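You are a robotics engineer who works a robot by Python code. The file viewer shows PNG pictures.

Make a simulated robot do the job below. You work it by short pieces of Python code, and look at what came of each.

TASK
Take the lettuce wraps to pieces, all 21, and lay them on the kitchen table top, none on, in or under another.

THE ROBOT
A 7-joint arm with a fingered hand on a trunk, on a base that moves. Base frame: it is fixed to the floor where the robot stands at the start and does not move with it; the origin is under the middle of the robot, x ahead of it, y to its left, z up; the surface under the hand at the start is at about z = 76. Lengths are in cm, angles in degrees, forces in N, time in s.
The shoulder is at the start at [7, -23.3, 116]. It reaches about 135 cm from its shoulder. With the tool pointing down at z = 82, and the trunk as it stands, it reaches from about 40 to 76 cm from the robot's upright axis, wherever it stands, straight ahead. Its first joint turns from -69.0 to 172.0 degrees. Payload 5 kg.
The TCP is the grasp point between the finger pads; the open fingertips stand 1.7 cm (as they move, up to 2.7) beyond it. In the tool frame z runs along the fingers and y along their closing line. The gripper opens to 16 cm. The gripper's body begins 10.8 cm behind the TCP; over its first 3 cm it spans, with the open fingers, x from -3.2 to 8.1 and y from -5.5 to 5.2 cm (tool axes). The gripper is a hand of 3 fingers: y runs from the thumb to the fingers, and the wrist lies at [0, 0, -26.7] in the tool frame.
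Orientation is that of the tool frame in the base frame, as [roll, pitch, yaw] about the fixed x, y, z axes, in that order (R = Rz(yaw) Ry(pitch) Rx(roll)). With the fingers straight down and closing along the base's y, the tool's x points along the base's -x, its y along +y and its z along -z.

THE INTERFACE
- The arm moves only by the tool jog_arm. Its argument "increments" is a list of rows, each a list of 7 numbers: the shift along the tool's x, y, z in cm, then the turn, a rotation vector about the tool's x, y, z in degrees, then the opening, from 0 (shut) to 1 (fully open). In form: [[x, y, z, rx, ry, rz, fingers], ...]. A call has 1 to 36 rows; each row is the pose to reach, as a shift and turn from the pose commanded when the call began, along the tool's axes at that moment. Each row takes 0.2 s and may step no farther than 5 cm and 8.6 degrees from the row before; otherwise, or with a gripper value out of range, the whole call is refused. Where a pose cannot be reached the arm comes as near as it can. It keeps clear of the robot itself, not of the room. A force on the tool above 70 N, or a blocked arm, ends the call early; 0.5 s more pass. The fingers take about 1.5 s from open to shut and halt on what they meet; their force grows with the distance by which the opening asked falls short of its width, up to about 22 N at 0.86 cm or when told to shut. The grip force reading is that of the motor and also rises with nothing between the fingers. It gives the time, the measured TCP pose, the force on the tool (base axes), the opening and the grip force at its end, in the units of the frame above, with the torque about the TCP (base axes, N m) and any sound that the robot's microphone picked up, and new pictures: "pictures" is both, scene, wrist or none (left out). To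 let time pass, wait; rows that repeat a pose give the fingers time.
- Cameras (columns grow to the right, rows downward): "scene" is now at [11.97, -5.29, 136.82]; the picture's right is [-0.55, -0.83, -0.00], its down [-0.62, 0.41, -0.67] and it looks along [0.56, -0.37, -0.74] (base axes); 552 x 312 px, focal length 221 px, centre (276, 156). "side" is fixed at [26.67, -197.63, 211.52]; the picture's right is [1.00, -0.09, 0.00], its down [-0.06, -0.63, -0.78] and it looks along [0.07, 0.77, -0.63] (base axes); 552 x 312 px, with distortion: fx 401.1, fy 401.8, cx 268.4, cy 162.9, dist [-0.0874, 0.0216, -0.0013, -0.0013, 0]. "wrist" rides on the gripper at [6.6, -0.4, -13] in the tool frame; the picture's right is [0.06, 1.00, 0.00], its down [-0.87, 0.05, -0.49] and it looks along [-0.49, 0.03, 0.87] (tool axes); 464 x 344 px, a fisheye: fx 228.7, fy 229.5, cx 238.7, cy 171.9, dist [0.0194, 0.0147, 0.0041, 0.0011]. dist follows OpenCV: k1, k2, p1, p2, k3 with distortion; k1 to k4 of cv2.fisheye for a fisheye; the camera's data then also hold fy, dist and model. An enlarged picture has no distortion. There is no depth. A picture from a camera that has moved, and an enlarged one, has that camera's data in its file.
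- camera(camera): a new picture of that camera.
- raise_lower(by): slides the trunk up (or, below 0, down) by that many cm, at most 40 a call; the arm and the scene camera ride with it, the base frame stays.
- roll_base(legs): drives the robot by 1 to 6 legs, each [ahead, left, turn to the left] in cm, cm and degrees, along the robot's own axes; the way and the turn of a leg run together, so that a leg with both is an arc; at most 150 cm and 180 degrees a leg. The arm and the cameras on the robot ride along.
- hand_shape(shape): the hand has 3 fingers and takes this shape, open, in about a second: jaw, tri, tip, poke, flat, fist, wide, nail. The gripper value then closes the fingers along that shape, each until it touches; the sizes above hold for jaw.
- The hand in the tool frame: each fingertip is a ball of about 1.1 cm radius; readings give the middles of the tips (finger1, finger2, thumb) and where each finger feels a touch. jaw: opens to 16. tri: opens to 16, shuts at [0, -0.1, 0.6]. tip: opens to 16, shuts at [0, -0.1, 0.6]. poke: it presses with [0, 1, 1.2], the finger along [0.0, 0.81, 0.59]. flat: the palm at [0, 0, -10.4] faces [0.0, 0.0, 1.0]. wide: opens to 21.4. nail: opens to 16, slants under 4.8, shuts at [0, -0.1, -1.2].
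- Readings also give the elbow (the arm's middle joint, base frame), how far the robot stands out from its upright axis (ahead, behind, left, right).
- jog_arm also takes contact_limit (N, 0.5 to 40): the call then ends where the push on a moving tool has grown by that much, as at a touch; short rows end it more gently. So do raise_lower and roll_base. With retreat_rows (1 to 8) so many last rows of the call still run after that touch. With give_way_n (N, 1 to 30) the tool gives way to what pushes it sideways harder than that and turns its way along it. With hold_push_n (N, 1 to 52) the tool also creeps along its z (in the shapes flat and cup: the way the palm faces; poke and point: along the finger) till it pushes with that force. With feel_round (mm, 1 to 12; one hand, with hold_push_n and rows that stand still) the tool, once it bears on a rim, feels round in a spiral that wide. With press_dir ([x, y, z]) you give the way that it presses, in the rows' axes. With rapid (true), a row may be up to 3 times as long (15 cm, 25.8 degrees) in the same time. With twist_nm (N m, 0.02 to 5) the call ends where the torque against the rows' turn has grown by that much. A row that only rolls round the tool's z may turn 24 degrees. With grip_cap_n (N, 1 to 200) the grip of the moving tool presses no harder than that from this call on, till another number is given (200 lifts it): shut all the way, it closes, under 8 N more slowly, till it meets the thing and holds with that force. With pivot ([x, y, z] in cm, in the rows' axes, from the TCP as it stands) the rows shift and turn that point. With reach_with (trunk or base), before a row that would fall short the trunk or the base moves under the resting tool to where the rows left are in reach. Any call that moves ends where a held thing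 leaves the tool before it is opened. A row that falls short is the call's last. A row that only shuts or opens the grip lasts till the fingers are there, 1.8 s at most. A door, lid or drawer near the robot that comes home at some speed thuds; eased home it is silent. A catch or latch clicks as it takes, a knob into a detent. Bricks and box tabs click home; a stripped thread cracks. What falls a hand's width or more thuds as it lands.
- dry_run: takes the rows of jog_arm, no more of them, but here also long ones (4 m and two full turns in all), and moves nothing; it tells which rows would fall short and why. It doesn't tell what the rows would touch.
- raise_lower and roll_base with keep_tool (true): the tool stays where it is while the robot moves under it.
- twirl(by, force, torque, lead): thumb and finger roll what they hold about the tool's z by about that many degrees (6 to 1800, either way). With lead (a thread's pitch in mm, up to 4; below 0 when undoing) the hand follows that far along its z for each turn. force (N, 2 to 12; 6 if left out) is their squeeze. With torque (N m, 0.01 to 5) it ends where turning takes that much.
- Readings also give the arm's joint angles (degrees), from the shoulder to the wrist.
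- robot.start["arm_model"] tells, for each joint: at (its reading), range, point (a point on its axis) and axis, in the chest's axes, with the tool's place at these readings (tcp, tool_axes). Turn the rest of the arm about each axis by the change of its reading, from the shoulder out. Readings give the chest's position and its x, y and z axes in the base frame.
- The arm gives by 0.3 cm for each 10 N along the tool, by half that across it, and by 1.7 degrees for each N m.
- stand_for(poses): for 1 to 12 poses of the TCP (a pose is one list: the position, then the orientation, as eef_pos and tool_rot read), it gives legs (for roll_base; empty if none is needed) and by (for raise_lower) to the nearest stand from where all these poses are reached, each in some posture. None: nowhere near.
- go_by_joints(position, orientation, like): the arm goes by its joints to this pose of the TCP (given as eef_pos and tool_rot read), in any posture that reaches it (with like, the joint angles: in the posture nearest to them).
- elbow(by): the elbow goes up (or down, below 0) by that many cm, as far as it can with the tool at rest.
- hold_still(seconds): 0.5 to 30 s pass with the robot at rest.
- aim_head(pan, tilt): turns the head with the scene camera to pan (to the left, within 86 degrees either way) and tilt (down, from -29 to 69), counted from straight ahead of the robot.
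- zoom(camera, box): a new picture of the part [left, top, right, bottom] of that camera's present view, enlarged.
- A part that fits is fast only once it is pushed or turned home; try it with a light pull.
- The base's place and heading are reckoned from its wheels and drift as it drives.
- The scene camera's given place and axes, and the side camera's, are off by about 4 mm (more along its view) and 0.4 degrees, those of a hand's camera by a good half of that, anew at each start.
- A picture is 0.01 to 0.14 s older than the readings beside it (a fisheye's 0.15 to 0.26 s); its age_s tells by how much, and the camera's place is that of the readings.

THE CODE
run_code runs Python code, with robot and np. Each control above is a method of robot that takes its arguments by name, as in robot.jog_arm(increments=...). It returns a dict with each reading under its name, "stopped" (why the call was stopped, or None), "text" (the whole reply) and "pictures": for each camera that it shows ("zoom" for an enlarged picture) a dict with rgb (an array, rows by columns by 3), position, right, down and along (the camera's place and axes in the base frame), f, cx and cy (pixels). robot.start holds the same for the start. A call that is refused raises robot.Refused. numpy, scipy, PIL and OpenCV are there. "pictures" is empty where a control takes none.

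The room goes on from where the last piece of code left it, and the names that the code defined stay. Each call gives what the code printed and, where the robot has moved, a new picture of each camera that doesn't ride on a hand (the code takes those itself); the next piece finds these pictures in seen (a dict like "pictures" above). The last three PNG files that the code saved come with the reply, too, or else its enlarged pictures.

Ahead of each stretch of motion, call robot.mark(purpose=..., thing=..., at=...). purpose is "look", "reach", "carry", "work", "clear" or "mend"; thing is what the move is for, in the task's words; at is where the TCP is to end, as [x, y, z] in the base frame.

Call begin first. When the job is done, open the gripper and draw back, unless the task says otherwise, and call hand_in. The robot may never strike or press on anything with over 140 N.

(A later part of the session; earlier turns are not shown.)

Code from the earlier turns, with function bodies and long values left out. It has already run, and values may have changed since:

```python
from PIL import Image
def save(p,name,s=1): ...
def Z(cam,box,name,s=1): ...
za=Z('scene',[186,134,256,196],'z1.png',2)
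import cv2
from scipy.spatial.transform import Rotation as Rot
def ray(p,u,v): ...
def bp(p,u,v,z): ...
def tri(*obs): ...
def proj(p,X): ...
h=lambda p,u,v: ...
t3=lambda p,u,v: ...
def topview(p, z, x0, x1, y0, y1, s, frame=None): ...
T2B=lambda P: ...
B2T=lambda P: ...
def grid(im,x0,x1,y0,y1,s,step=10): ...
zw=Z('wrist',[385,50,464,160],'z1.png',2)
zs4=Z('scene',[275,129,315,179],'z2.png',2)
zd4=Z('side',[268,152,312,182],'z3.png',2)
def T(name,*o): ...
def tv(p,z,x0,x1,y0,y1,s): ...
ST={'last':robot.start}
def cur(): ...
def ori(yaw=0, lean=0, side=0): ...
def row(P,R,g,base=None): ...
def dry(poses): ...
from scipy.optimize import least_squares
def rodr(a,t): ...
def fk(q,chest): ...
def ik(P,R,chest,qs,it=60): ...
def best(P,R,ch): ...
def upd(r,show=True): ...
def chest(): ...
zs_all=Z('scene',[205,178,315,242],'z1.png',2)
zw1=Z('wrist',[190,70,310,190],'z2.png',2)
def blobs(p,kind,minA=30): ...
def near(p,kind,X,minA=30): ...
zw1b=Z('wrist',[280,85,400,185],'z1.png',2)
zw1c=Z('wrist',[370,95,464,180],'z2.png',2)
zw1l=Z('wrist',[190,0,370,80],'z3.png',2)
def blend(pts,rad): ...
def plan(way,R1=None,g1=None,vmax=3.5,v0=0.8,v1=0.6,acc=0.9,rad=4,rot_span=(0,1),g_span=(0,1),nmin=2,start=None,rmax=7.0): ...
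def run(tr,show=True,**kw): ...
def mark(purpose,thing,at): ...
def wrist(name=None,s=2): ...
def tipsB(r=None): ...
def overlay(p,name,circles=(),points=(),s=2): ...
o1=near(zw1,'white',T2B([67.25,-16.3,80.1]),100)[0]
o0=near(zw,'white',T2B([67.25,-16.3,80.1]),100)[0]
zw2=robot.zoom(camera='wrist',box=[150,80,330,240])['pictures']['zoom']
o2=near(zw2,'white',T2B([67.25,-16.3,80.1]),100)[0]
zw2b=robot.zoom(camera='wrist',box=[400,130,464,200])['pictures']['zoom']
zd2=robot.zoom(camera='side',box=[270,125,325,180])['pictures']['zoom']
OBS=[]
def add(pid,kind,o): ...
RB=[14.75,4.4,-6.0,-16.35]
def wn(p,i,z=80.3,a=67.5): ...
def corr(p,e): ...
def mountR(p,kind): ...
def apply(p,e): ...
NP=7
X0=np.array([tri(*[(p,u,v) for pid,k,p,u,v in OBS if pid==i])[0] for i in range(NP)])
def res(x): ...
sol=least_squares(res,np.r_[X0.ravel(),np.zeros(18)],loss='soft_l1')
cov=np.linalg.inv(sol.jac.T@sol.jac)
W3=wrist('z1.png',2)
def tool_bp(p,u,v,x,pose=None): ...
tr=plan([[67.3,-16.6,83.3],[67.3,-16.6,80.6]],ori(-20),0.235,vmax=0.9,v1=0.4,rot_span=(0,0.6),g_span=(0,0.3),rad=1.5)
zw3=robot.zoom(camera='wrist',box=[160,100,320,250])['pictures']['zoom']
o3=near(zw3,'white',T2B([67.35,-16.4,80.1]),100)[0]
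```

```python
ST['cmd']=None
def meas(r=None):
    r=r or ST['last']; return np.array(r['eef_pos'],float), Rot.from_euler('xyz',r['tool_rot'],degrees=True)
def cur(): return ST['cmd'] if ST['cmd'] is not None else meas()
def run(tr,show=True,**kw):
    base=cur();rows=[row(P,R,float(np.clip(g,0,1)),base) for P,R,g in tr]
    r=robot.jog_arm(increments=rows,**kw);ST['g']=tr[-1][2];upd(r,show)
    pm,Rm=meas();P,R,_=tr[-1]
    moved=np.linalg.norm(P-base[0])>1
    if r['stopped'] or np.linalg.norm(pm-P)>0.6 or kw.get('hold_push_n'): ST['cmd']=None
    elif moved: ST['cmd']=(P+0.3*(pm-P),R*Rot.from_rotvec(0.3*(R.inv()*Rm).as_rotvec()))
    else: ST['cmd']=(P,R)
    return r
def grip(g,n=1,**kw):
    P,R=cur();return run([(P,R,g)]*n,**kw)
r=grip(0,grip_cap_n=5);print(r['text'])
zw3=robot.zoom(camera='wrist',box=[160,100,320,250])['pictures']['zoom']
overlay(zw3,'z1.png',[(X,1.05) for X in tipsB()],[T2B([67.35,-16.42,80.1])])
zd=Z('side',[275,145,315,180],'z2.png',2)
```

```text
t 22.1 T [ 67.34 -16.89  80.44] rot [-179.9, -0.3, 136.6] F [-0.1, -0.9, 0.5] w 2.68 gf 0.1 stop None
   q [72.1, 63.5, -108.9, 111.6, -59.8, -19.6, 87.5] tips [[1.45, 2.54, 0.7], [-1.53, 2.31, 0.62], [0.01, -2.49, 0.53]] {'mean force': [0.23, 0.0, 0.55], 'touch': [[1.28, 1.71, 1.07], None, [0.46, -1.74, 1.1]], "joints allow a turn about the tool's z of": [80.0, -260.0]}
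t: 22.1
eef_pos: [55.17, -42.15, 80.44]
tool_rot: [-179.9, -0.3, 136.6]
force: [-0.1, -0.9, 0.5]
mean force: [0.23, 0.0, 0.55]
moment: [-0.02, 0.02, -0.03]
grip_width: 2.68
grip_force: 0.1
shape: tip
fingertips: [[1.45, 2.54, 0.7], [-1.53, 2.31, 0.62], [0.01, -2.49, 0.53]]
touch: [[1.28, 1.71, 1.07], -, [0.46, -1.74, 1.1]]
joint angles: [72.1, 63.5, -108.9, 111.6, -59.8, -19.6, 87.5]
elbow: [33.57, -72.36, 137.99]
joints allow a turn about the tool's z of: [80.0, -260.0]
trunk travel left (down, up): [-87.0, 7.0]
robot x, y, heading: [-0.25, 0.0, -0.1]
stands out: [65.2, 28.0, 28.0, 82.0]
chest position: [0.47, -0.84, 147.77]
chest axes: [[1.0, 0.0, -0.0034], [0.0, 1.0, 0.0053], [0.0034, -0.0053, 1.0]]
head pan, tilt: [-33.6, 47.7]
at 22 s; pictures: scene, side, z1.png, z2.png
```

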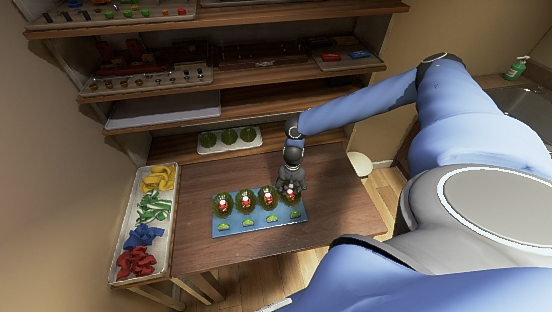

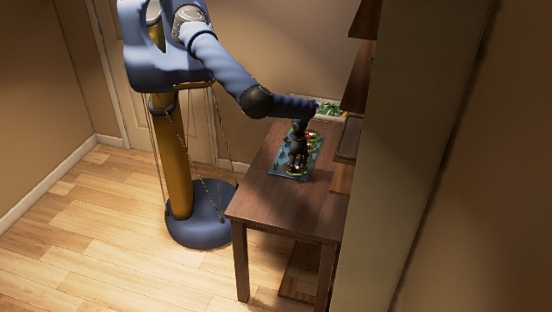

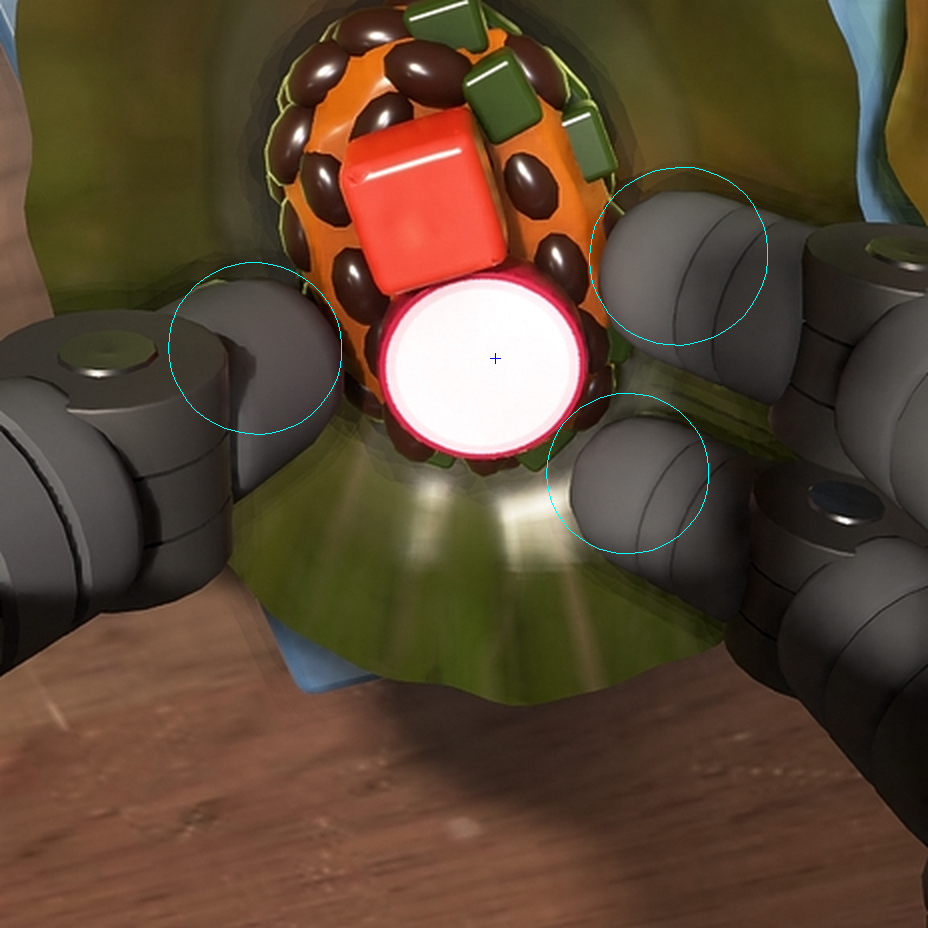

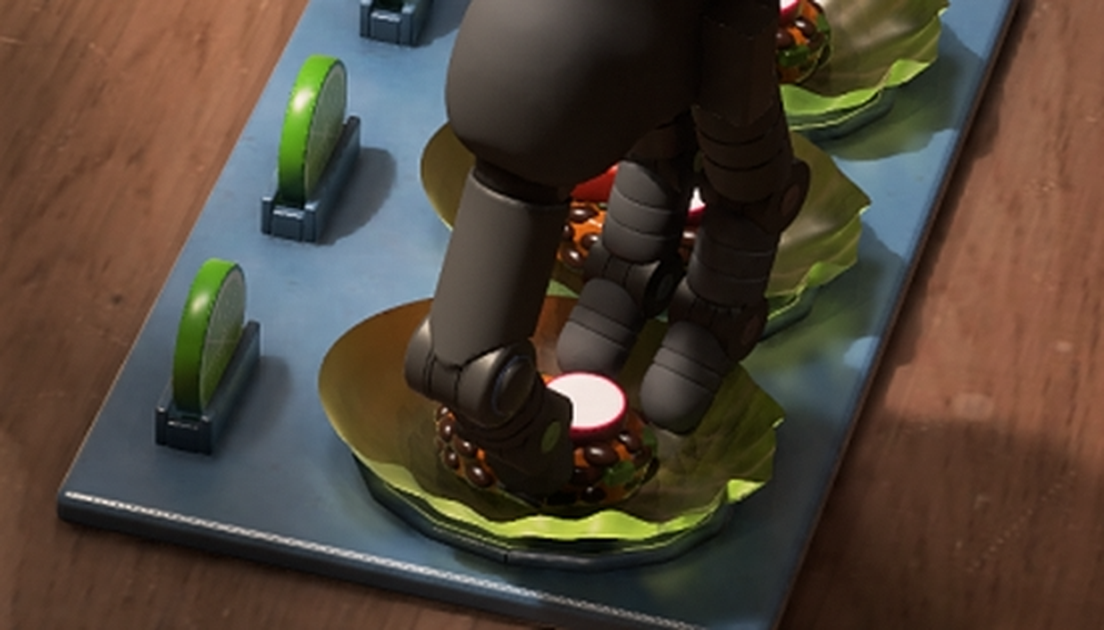

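```python
mark('mend','radish slice of the right lettuce wrap',[67.35,-16.65,81.0])
P=T2B([67.38,-16.68,81.0]);R=ori(-20);P0,R0=cur()
r=run([(P0,R0,0.2),(P,R,0.2),(P,R,0.2)])
r=grip(0,n=3,grip_cap_n=5)
zw3=robot.zoom(camera='wrist',box=[160,100,320,250])['pictures']['zoom']
overlay(zw3,'z1.png',[(X,1.05) for X in tipsB()],[T2B([67.35,-16.42,80.1])])
zd=Z('side',[275,145,315,180],'z2.png',2)
```

```text
t 23.0 T [ 67.47 -16.54  81.05] rot [-179.9, 0.1, 136.6] F [-0.6, -0.2, 0.1] w 3.26 gf 0.0 stop None
   q [72.4, 63.6, -108.6, 112.2, -60.2, -20.1, 88.1] tips [[1.46, 2.71, 0.66], [-1.47, 2.64, 0.63], [-0.03, -2.85, 0.49]] {"joints allow a turn about the tool's z of": [80.0, -260.0]}
t 24.5 T [ 67.47 -16.56  81.07] rot [-179.9, 0.1, 136.6] F [0.1, 0.9, 1.5] w 1.37 gf 3.4 stop None
   q [72.4, 63.6, -108.6, 112.2, -60.3, -20.1, 88.1] tips [[1.53, 1.96, 0.72], [-1.48, 1.41, 0.79], [0.02, -2.11, 0.51]] {'mean force': [0.23, 0.01, 0.67], 'touch': [[0.92, 1.12, 0.86], [-0.77, 1.07, 1.42], [0.07, -1.2, 0.9]], "joints allow a turn about the tool's z of": [80.0, -260.0]}
at 24 s; pictures: scene, side, z1.png, z2.png
```

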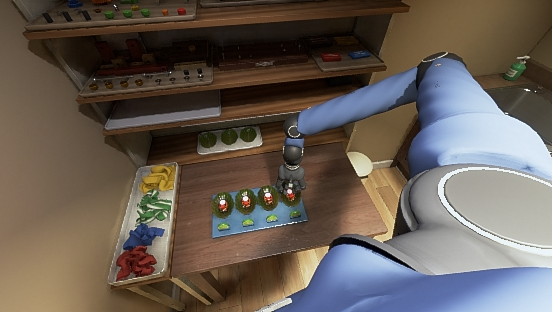

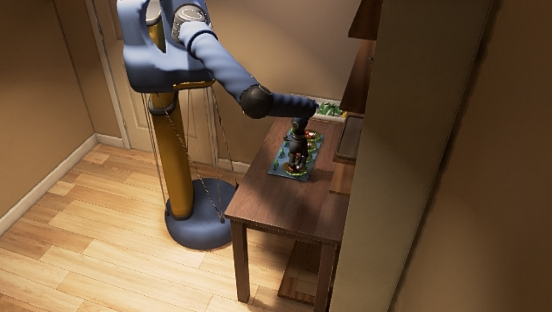

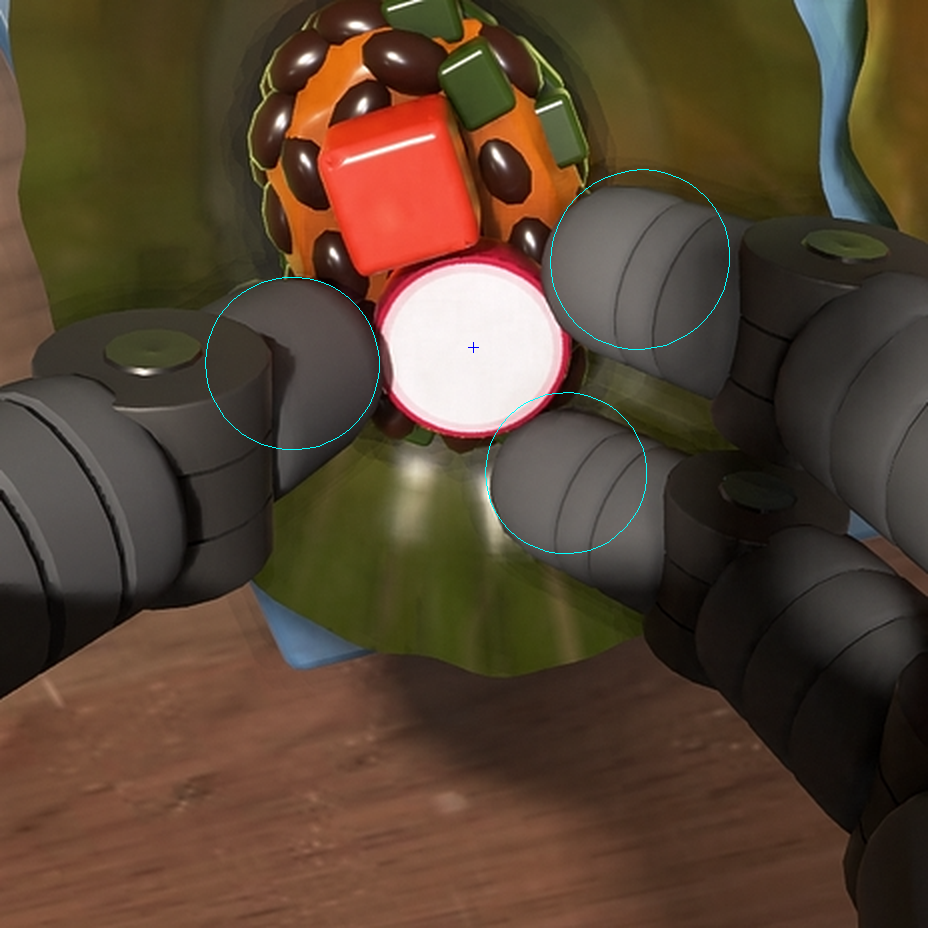

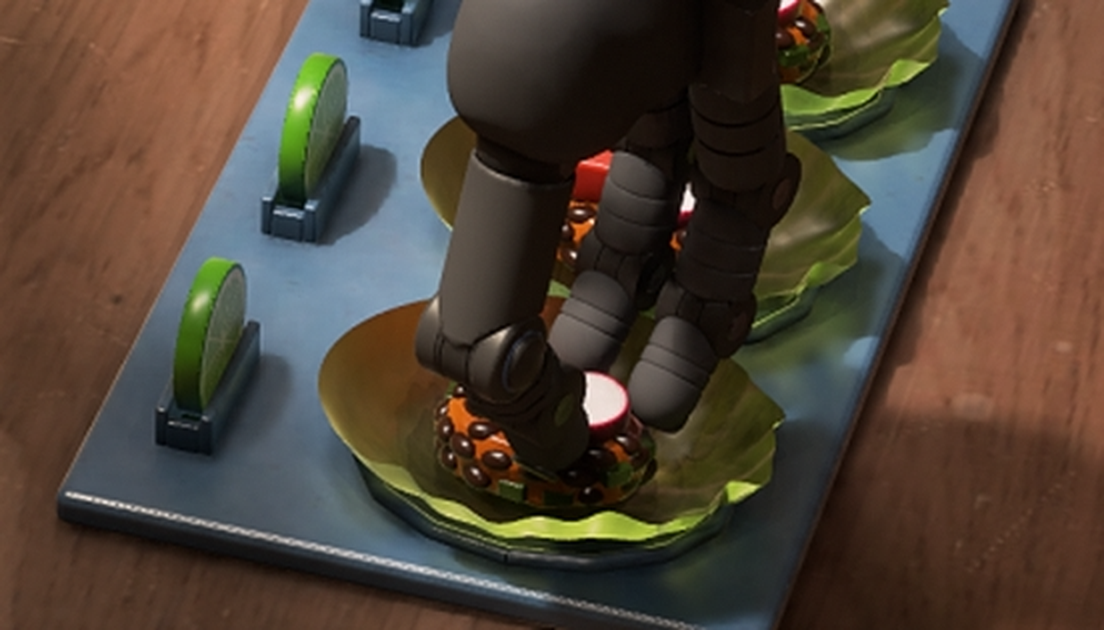

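```python
mark('carry','radish slice of the right lettuce wrap',[82.5,-13.8,77.7])
P0,R0=cur();p=B2T(P0)
r=run(plan([p+[0,0,3.3]],vmax=0.8,v0=0.4,v1=0.8))
zw3=robot.zoom(camera='wrist',box=[160,100,320,250])['pictures']['zoom']
overlay(zw3,'z1.png',[(X,1.05) for X in tipsB()])
zd=Z('side',[275,140,315,175],'z2.png',2)
```

```text
t 26.0 T [ 67.42 -16.52  84.41] rot [-179.6, 0.1, 136.6] F [0.0, 0.6, 0.2] w 1.37 gf 3.3 stop None
   q [74.5, 64.6, -107.2, 114.8, -64.3, -19.1, 90.4] tips [[1.53, 1.96, 0.72], [-1.45, 1.32, 0.63], [0.02, -2.11, 0.51]] {'touch': [[0.99, 1.07, 0.91], [-0.77, 0.9, 0.89], [0.09, -1.01, 0.94]], "joints allow a turn about the tool's z of": [80.0, -260.0]}
at 26 s; pictures: scene, side, z1.png, z2.png
```

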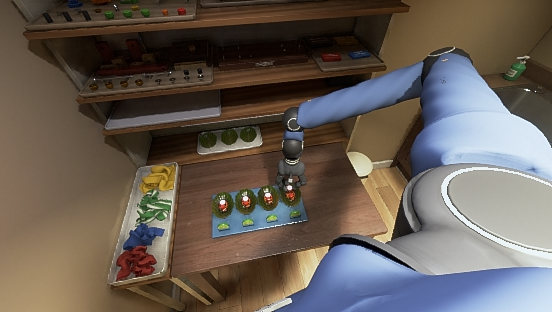

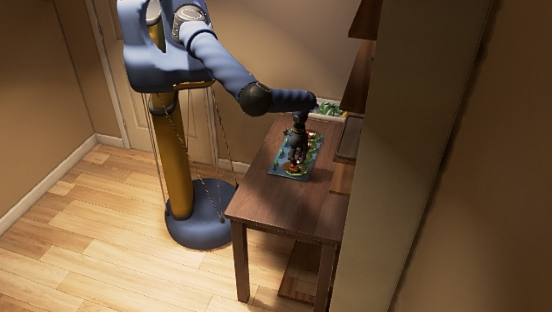

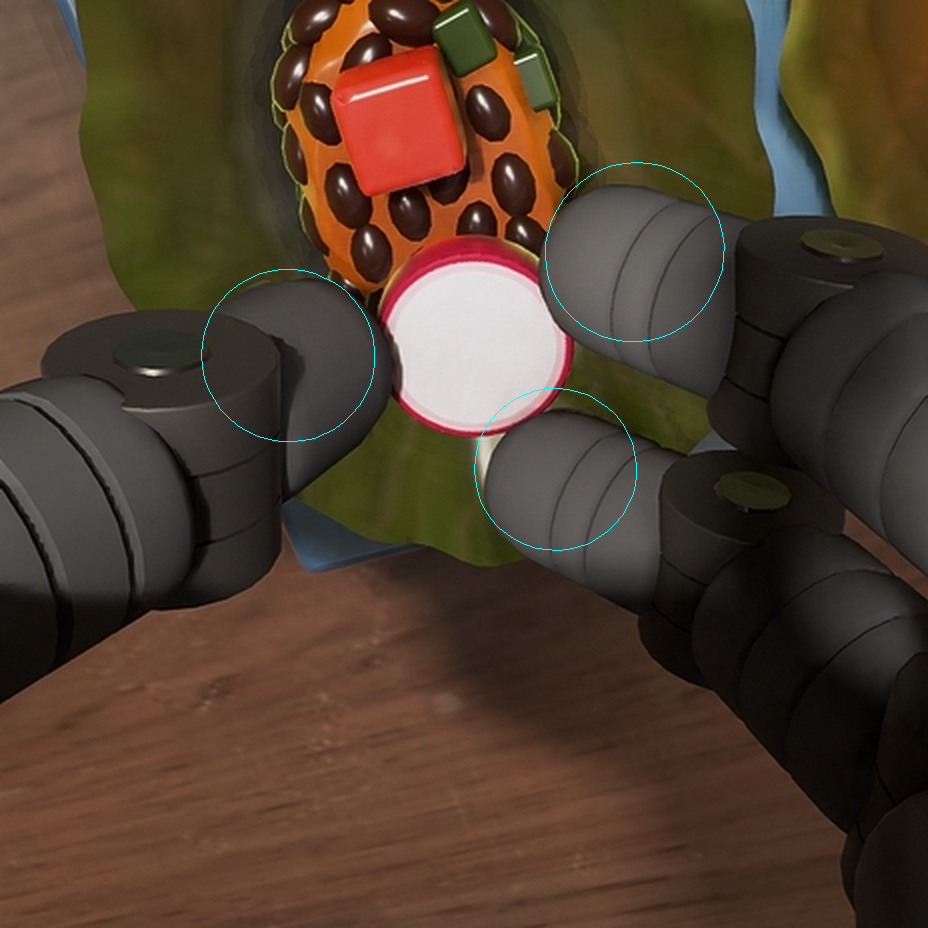

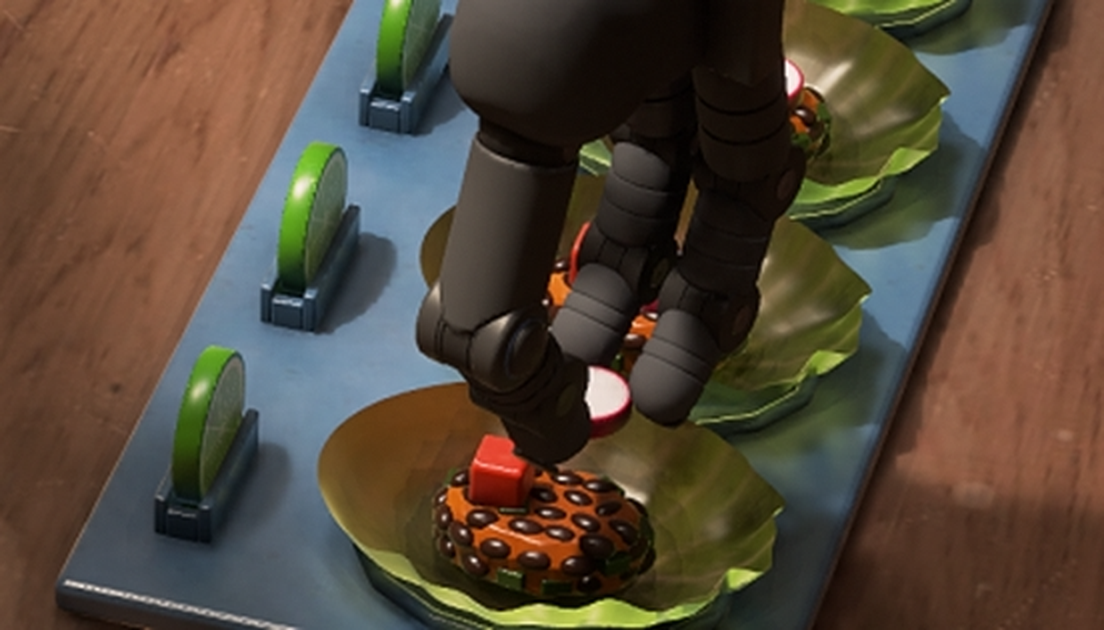

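```python
r=run(plan([[82.5,-13.8,84.4],[82.5,-13.8,78.7]],vmax=2.5,v1=0.8,rad=3.5))
r=run(plan([[82.5,-13.8,77.2]],vmax=0.25,v0=0.25,v1=0.25),contact_limit=2.0)
zw3=robot.zoom(camera='wrist',box=[160,100,320,250])['pictures']['zoom']
overlay(zw3,'z1.png',[(X,1.05) for X in tipsB()])
```

```text
t 28.3 T [ 82.6  -13.67  78.63] rot [-179.5, 0.0, 136.6] F [-0.3, -0.1, 0.6] w 1.41 gf 3.1 stop None
   q [73.8, 54.4, -106.9, 90.6, -60.3, -10.2, 78.5] tips [[1.53, 1.84, 0.73], [-1.45, 1.32, 0.63], [0.02, -2.11, 0.51]] {'touch': [[0.98, 1.09, 0.9], [-0.84, 0.8, 0.92], [0.08, -1.05, 0.86]], "joints allow a turn about the tool's z of": [100.0, -260.0]}
t 29.7 T [ 82.36 -13.89  77.93] rot [-179.6, 0.0, 136.6] F [-0.2, -0.1, 0.7] w 1.35 gf 3.8 stop stopped in row 5: the force on the tool changed by as much as was asked; the commanded pose now lies on the row's line, as far along as the tool got
   q [73.2, 54.2, -106.8, 90.2, -59.8, -10.4, 78.2] tips [[1.53, 1.84, 0.73], [-1.45, 1.32, 0.63], [0.02, -2.11, 0.51]] {'touch': [[1.15, 1.22, 1.04], [-0.81, 0.89, 0.9], [0.07, -1.09, 0.9]], "joints allow a turn about the tool's z of": [100.0, -260.0], 'stopped in row 5': "the force on the tool changed by as much as was asked; the commanded pose now lies on the row's line, as far along as the tool got"}
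at 30 s; pictures: scene, side, z1.png
```

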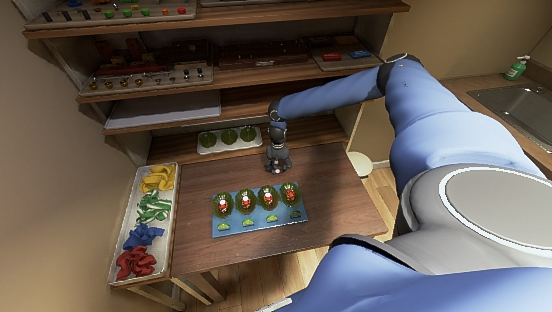

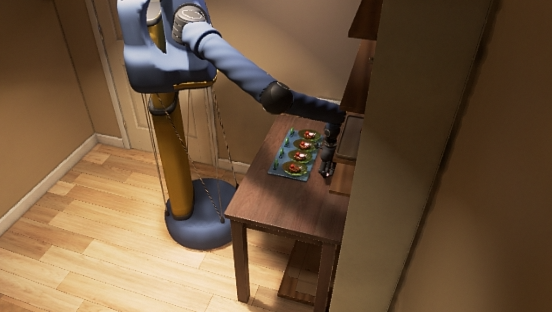

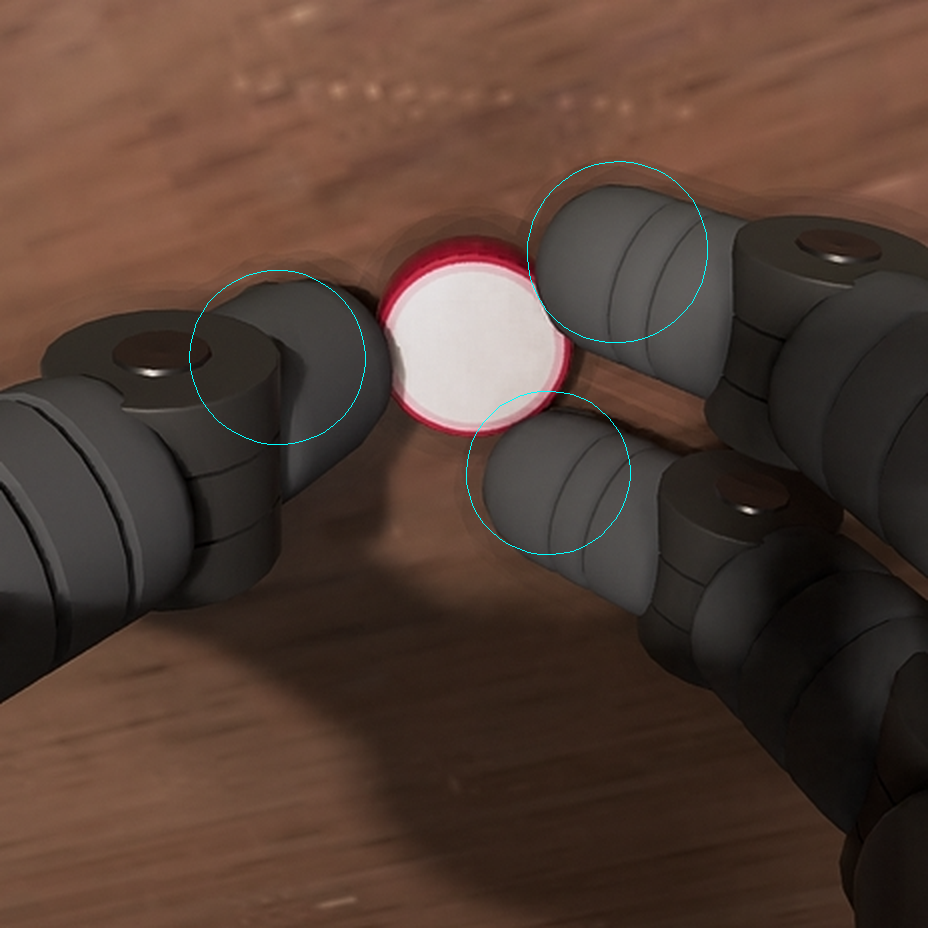

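```python
def zoom_at(X,half=55):
    w=robot.camera(camera='wrist')['pictures']['wrist'];u=proj(w,X)[0]
    cx=int(np.clip(u[0],half,464-half));cy=int(np.clip(u[1],half,344-half))
    return robot.zoom(camera='wrist',box=[cx-half,cy-half,cx+half,cy+half])['pictures']['zoom']
def hull_near(p,kind,X):
    im=np.asarray(p['rgb']).astype(int);R_,G_,B_=im[...,0],im[...,1],im[...,2]
    if kind=='white': m=(im.min(2)>150)&(im.max(2)-im.min(2)<45)
    if kind=='red': m=(R_>110)&(R_-G_>70)&(G_-B_<24)&(G_-B_>-8)
    k=7 if kind=='red' else 9
    m=cv2.morphologyEx(m.astype(np.uint8),cv2.MORPH_OPEN,np.ones((k,k),np.uint8))
    n,lab,st,c=cv2.connectedComponentsWithStats(m);u=proj(p,X)[0]
    i=min([i for i in range(1,n) if st[i,4]>400],key=lambda i:np.linalg.norm(c[i]-u))
    hl=cv2.convexHull(np.argwhere(lab==i)[:,::-1].astype(np.int32));M=cv2.moments(hl)
    return np.array([M['m10']/M['m00'],M['m01']/M['m00']]),hl
def locate(kind,guess,z,name='z1.png'):
    X=T2B([guess[0],guess[1],z]);p=zoom_at(X);c,hl=hull_near(p,kind,X)
    Y=bp(p,c[0],c[1],z);im=np.asarray(p['rgb']).astype(np.uint8).copy();cv2.polylines(im,[hl],True,(0,255,255),1)
    Image.fromarray(im).resize((696,696),Image.LANCZOS).save(name);print(kind,'at',B2T(Y));return B2T(Y)
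def release_and_go(g_open,target,R1,g1,thing,next_thing,next_at,zsafe=84.5,via=None):
    P0,R0=cur();p=B2T(P0)
    mark('clear',thing,p+[0,0,2])
    run([(P0,R0,g_open)],show=False)
    mark('reach',next_thing,next_at)
    way=[[p[0],p[1],zsafe+0.5]]+(via or [])+[target]
    return run(plan(way,R1,g1,vmax=3.0,v0=0.6,rad=4,rot_span=(0.2,1),g_span=(0.2,0.6)))
r=release_and_go(0.19,[65.1,-16.7,84.3],ori(0),0.18,'radish slice of the right lettuce wrap','red cube of the right lettuce wrap',[65.1,-16.7,81.15])
c4=locate('red',[65.1,-16.4],80.15)
wrist('z2.png')
```

```text
t 33.8 T [ 65.04 -16.45  84.34] rot [179.6, 0.1, 156.6] F [0.1, -0.2, -0.3] w 2.93 gf 0.0 stop None
   q [74.6, 65.5, -108.5, 117.6, -63.0, -20.6, 71.6] tips [[1.45, 2.73, 0.58], [-1.48, 2.55, 0.59], [-0.03, -2.68, 0.51]] {"joints allow a turn about the tool's z of": [100.0, -250.0]}
red at [ 64.96 -16.67  80.15]
at 34 s; pictures: scene, side, z1.png, z2.png
```

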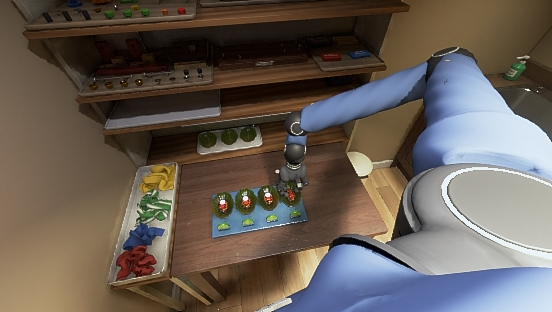

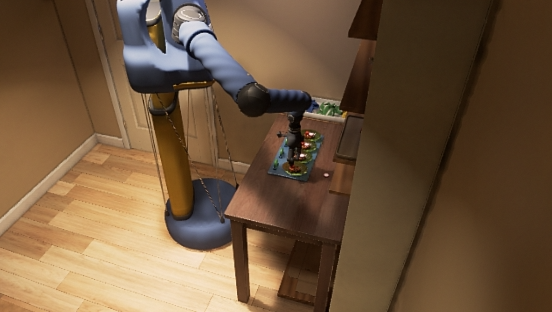

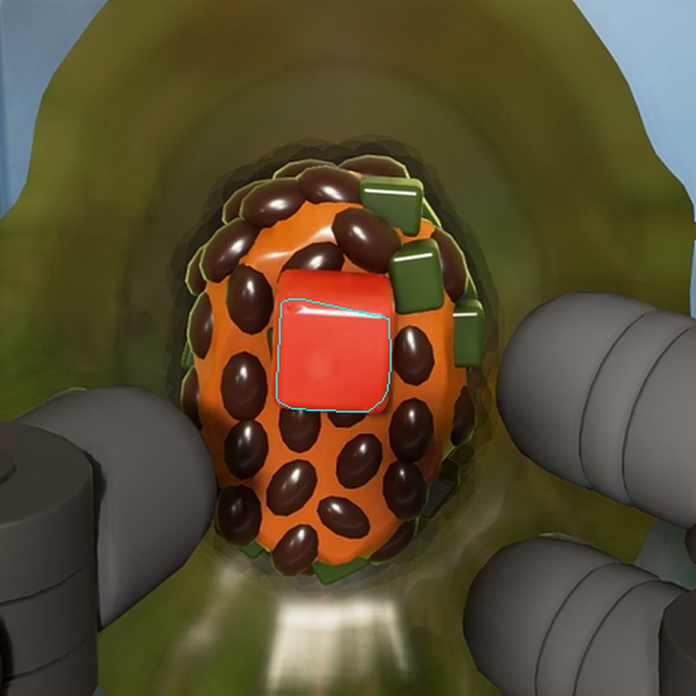

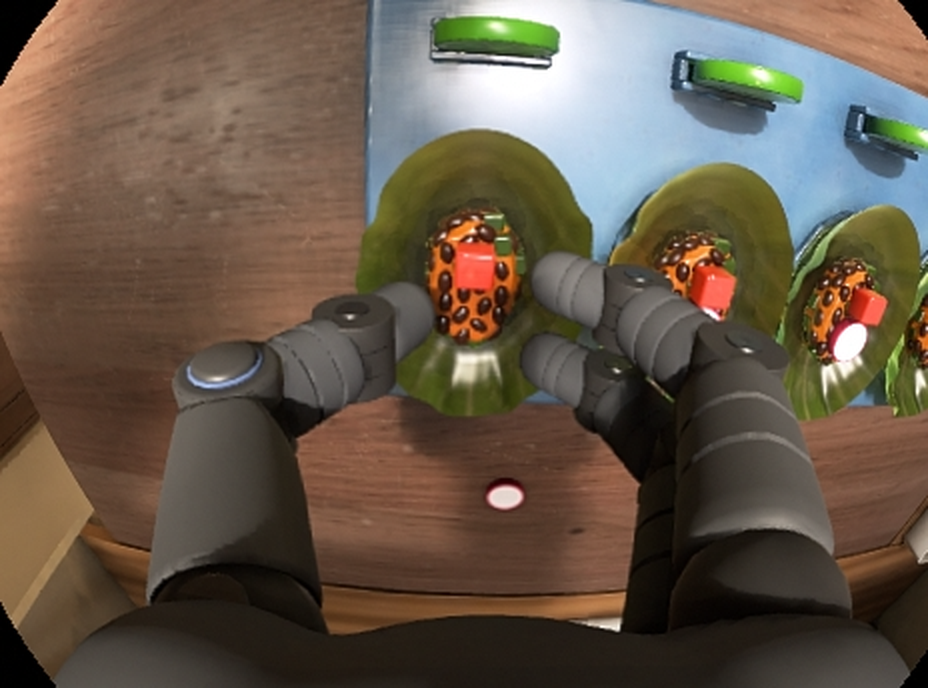

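```python
def hull_near(p,kind,X):
    im=np.asarray(p['rgb']).astype(int);R_,G_,B_=im[...,0],im[...,1],im[...,2]
    if kind=='white': m=(im.min(2)>150)&(im.max(2)-im.min(2)<45);k=9
    if kind=='red': m=(R_>130)&(R_-G_>70)&(G_-B_<26)&(G_-B_>-8);k=7
    m=cv2.morphologyEx(m.astype(np.uint8),cv2.MORPH_OPEN,np.ones((k,k),np.uint8))
    if kind=='red': m=cv2.morphologyEx(m,cv2.MORPH_CLOSE,np.ones((13,13),np.uint8))
    n,lab,st,c=cv2.connectedComponentsWithStats(m);u=proj(p,X)[0]
    i=min([i for i in range(1,n) if st[i,4]>400],key=lambda i:np.linalg.norm(c[i]-u))
    hl=cv2.convexHull(np.argwhere(lab==i)[:,::-1].astype(np.int32));M=cv2.moments(hl)
    return np.array([M['m10']/M['m00'],M['m01']/M['m00']]),hl
c4=locate('red',[65.1,-16.4],80.2)
def descend(x,y,z,R=None,g=None,lim=3,v=0.6):
    p=B2T(cur()[0]);zm=z+0.55*(p[2]-z)
    return run(plan([[x,y,zm],[x,y,z]],R,g,vmax=v,v0=v,v1=0.35,rad=1,rot_span=(0,0.5),g_span=(0,0.3)),contact_limit=lim)
def look(name='z2.png'):
    z=robot.zoom(camera='wrist',box=[160,90,320,250])['pictures']['zoom'];save(z,name,1.5);return z
r=descend(c4[0]+0.05,c4[1]-0.15,81.2)
if not r['stopped']: r=grip(0,n=3,grip_cap_n=5)
look()
```

```text
red at [ 64.8  -16.63  80.2 ]
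t 35.4 T [ 64.9  -16.81  81.27] rot [179.7, 0.0, 156.6] F [-0.1, -0.1, -0.1] w 2.93 gf 0.0 stop None
   q [73.1, 64.5, -110.3, 115.4, -59.7, -21.5, 69.9] tips [[1.45, 2.73, 0.58], [-1.48, 2.55, 0.59], [-0.03, -2.68, 0.51]] {"joints allow a turn about the tool's z of": [100.0, -240.0]}
t 37.3 T [ 64.9  -16.78  81.31] rot [179.6, 0.0, 156.6] F [-0.9, -0.1, 0.4] w 0.75 gf 4.2 stop None
   q [73.1, 64.5, -110.3, 115.4, -59.7, -21.5, 69.9] tips [[1.51, 1.7, 0.62], [-1.46, 1.53, 0.6], [-0.04, -1.45, 0.54]] {'mean force': [-0.09, -0.1, 0.19], 'touch': [[0.95, 0.91, 0.61], [-0.62, 1.23, 0.55], [0.05, -0.49, 0.53]], "joints allow a turn about the tool's z of": [100.0, -240.0]}
at 37 s; pictures: scene, side, z1.png, z2.png
```

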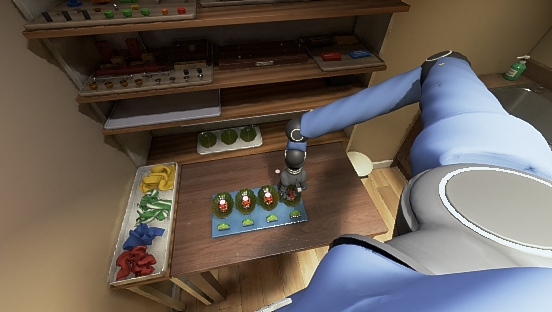

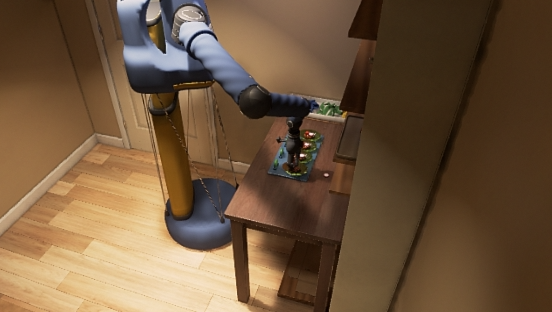

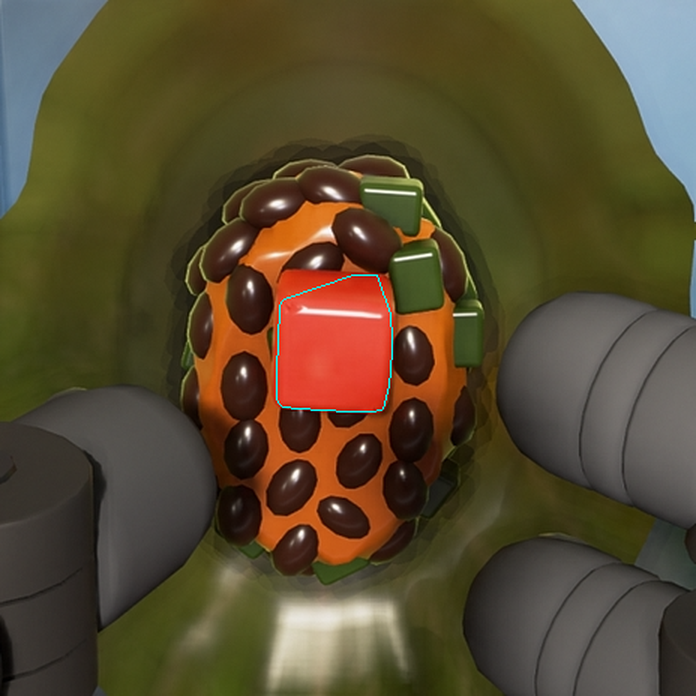

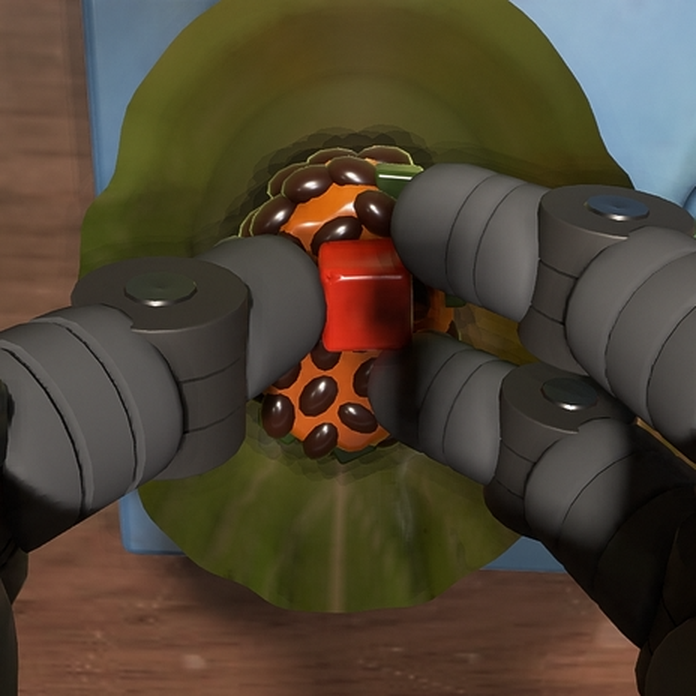

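```python
def carry(thing,x,y,ztouch,R1=None,zsafe=84.5,via=None,vmax=2.6,lim=2.0,rot_span=(0.2,0.85),lift_v=0.5):
    p=B2T(cur()[0]);mark('carry',thing,[x,y,ztouch])
    way=[[p[0],p[1],zsafe+0.6]]+(via or [])+[[x,y,zsafe+0.3],[x,y,ztouch+0.7]]
    tr=plan(way,R1,vmax=vmax,v0=lift_v*0.6,v1=0.7,acc=0.45,rad=3.5,rot_span=rot_span)
    r=run(tr)
    if r['stopped'] or not any(t is not None for t in r.get('touch',[None])): print('!!! check');return None
    r=run(plan([[x,y,ztouch-0.6]],vmax=0.25,v0=0.25,v1=0.25),contact_limit=lim)
    return r
r=carry('red cube of the right lettuce wrap',78.3,-19.2,78.05)
look('z2.png')
if r and r['stopped']:
    r=release_and_go(0.17,[67.3,-6.3,84.3],ori(-20),0.21,'red cube of the right lettuce wrap','radish slice of the second wrap from the right',[67.3,-6.25,81.05])
    q=locate('white',[67.35,-6.05],80.15)
    wrist('z3.png')
```

```text
t 40.3 T [ 78.73 -19.12  78.75] rot [179.9, 0.1, 156.6] F [0.3, -0.4, 0.3] w 0.79 gf 5.0 stop None
   q [73.7, 61.0, -108.7, 97.2, -57.9, -12.1, 57.6] tips [[1.52, 1.75, 0.71], [-1.53, 1.38, 0.5], [0.0, -1.39, 0.44]] {'touch': [[0.96, 0.98, 0.62], [-0.64, 1.24, 0.61], [-0.01, -0.38, 0.6]], "joints allow a turn about the tool's z of": [120.0, -240.0]}
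t 41.9 T [ 78.35 -19.18  77.99] rot [179.8, 0.2, 156.6] F [0.6, 0.2, 0.1] w 0.82 gf 4.6 stop stopped in row 6: the force on the tool changed by as much as was asked; the commanded pose now lies on the row's line, as far along as the tool got
   q [73.0, 60.7, -108.6, 96.7, -57.2, -12.3, 57.3] tips [[1.52, 1.75, 0.71], [-1.53, 1.38, 0.5], [0.0, -1.39, 0.44]] {'touch': [[0.87, 1.03, 0.59], [-0.69, 1.28, 0.64], [0.13, -0.32, 0.48]], "joints allow a turn about the tool's z of": [120.0, -240.0], 'stopped in row 6': "the force on the tool changed by as much as was asked; the commanded pose now lies on the row's line, as far along as the tool got"}
t 45.9 T [67.28 -6.12 84.36] rot [179.9, 0.0, 136.8] F [0.4, 0.3, 0.0] w 3.12 gf 0.1 stop None
   q [74.5, 54.4, -105.4, 113.1, -67.2, -19.4, 99.3] tips [[1.55, 2.74, 0.72], [-1.52, 2.72, 0.67], [-0.09, -2.96, 0.5]] {"joints allow a turn about the tool's z of": [70.0, -280.0]}
white at [67.34 -6.07 80.15]
at 46 s; pictures: scene, side, z2.png, z1.png, z3.png
```

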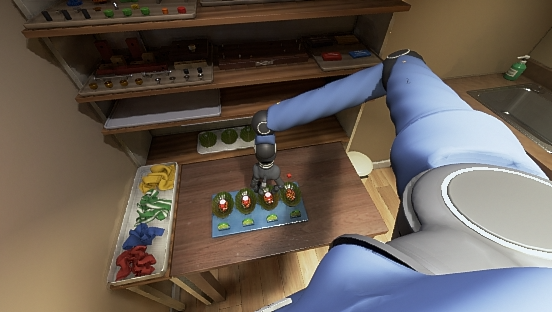

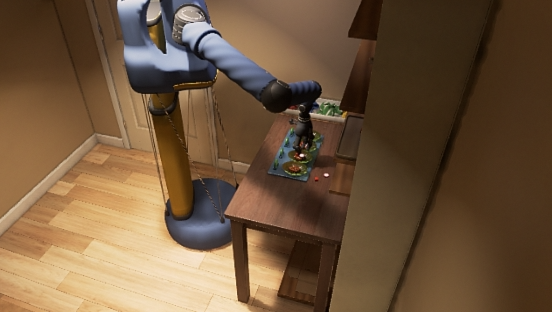

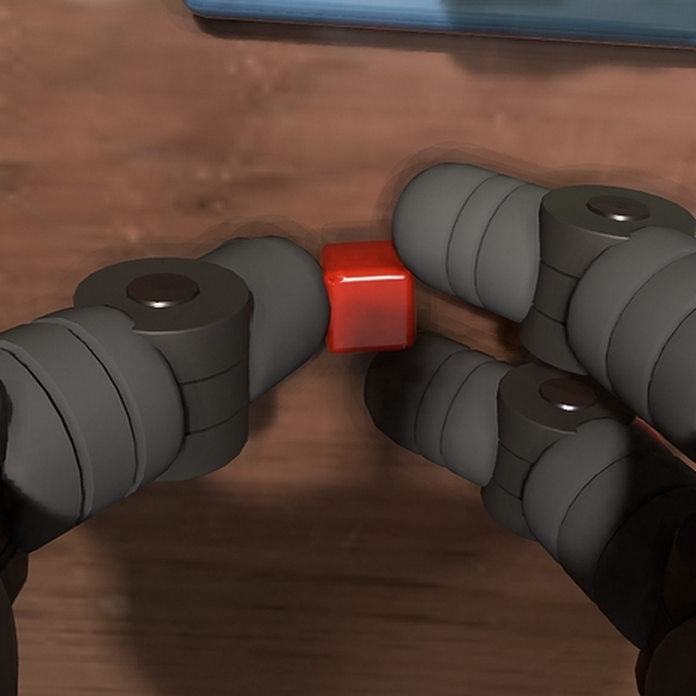

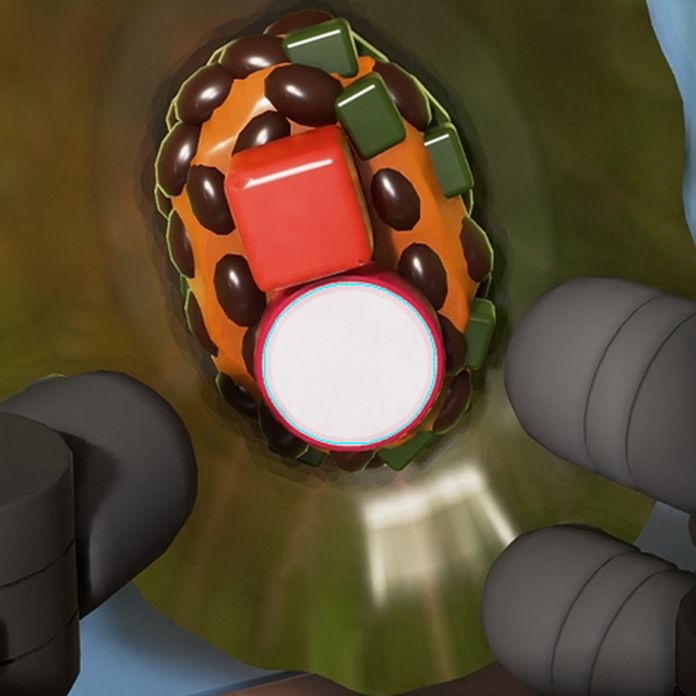

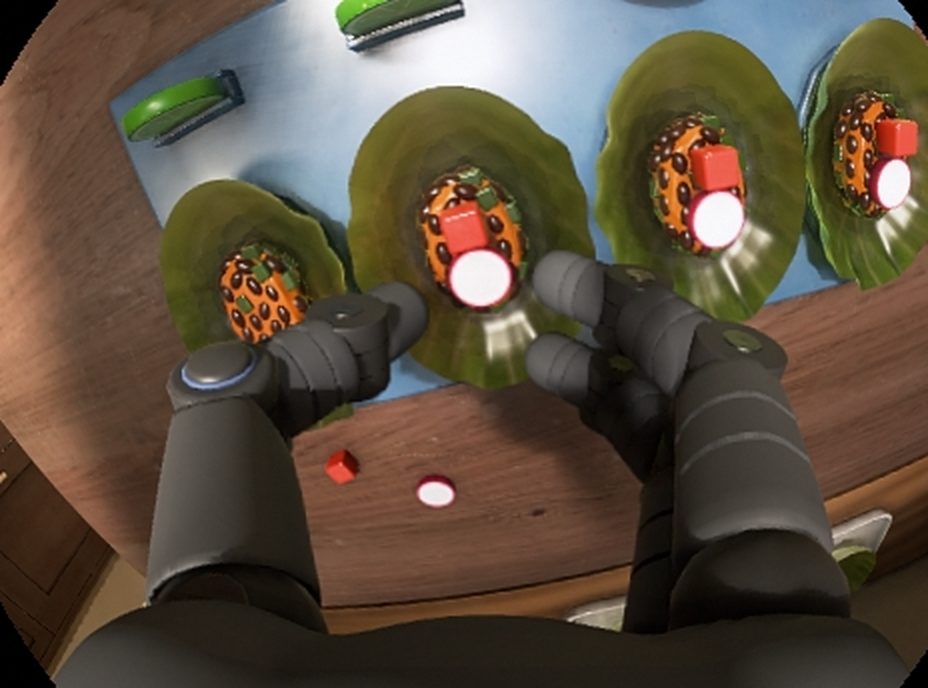

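```python
def held(r,n=2): return sum(t is not None for t in r.get('touch',[None]))>=n and r['grip_force']>2
def do_radish(q,thing,place):
    r=descend(q[0]-0.03,q[1]-0.12,81.03)
    if r['stopped']: print('!!! stopped');look();return None
    r=grip(0,n=3,grip_cap_n=5);look('z2.png')
    tz=[t[2] for t in r.get('touch',[]) if t is not None]
    if not held(r,3) or r['grip_width']>1.9: print('!!! grip');return None
    return carry(thing,place[0],place[1],77.85)
r=do_radish(q,'radish slice of the second wrap from the right',(82.5,-3.5))
if r and r['stopped']:
    r=release_and_go(0.19,[65.0,-6.3,84.3],ori(0),0.18,'radish slice of the second wrap from the right','red cube of the second wrap from the right',[65.0,-6.3,81.2])
    q=locate('red',[65.05,-6.1],80.2)
    wrist('z3.png')
```

```text
t 47.5 T [67.16 -6.34 80.85] rot [-180.0, 0.0, 136.8] F [-0.2, -0.1, -0.6] w 3.12 gf 0.1 stop None
   q [71.8, 53.5, -105.7, 110.5, -64.7, -20.6, 97.0] tips [[1.55, 2.74, 0.72], [-1.52, 2.72, 0.67], [-0.09, -2.96, 0.5]] {"joints allow a turn about the tool's z of": [80.0, -270.0]}
t 48.9 T [67.26 -6.23 81.03] rot [179.9, 0.0, 136.8] F [-0.1, 0.3, 1.7] w 1.62 gf 5.2 stop None
   q [71.9, 53.6, -105.6, 110.5, -64.7, -20.6, 97.0] tips [[1.54, 1.8, 0.7], [-1.5, 1.79, 0.59], [-0.01, -2.02, 0.5]] {'mean force': [0.08, 0.2, 1.29], 'touch': [[0.91, 1.61, 1.6], [-0.91, 1.3, 0.77], [0.32, -1.56, 1.22]], "joints allow a turn about the tool's z of": [80.0, -270.0]}
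t 52.1 T [82.55 -3.48 78.38] rot [-179.7, 0.2, 136.8] F [0.5, -0.1, 0.0] w 1.52 gf 5.2 stop None
   q [72.5, 46.0, -103.7, 87.8, -63.3, -11.5, 83.8] tips [[1.39, 1.81, 0.61], [-1.5, 1.79, 0.59], [-0.01, -1.89, 0.49]] {'touch': [[0.87, 1.22, 0.84], [-0.87, 1.25, 0.75], [-0.01, -0.97, 0.79]], "joints allow a turn about the tool's z of": [90.0, -270.0]}
t 53.7 T [82.5  -3.2  77.88] rot [179.9, 0.2, 136.8] F [-0.5, 0.3, 2.4] w 1.5 gf 4.8 stop stopped in row 5: the force on the tool changed by as much as was asked; the commanded pose now lies on the row's line, as far along as the tool got
   q [72.7, 45.5, -104.7, 86.9, -62.2, -10.9, 83.4] tips [[1.39, 1.81, 0.61], [-1.5, 1.79, 0.59], [-0.01, -1.89, 0.49]] {'touch': [[1.16, 1.31, 1.11], [-0.87, 1.23, 0.83], [0.05, -1.34, 1.15]], "joints allow a turn about the tool's z of": [90.0, -270.0], 'the forearm leant on something, up to 27 N': '', 'stopped in row 5': "the force on the tool changed by as much as was asked; the commanded pose now lies on the row's line, as far along as the tool got"}
t 57.5 T [65.05 -6.67 84.45] rot [-179.8, -0.3, 156.9] F [-0.1, 0.9, -0.4] w 2.78 gf 0.0 stop None
   q [75.3, 54.8, -107.1, 115.7, -67.1, -20.1, 81.3] tips [[1.5, 2.51, 0.6], [-1.5, 2.44, 0.69], [0.01, -2.53, 0.46]] {"joints allow a turn about the tool's z of": [90.0, -260.0], 'the forearm leant on something, up to 23 N': ''}
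red at [65.05 -6.19 80.2 ]
at 58 s; pictures: scene, side, z2.png, z1.png, z3.png
```

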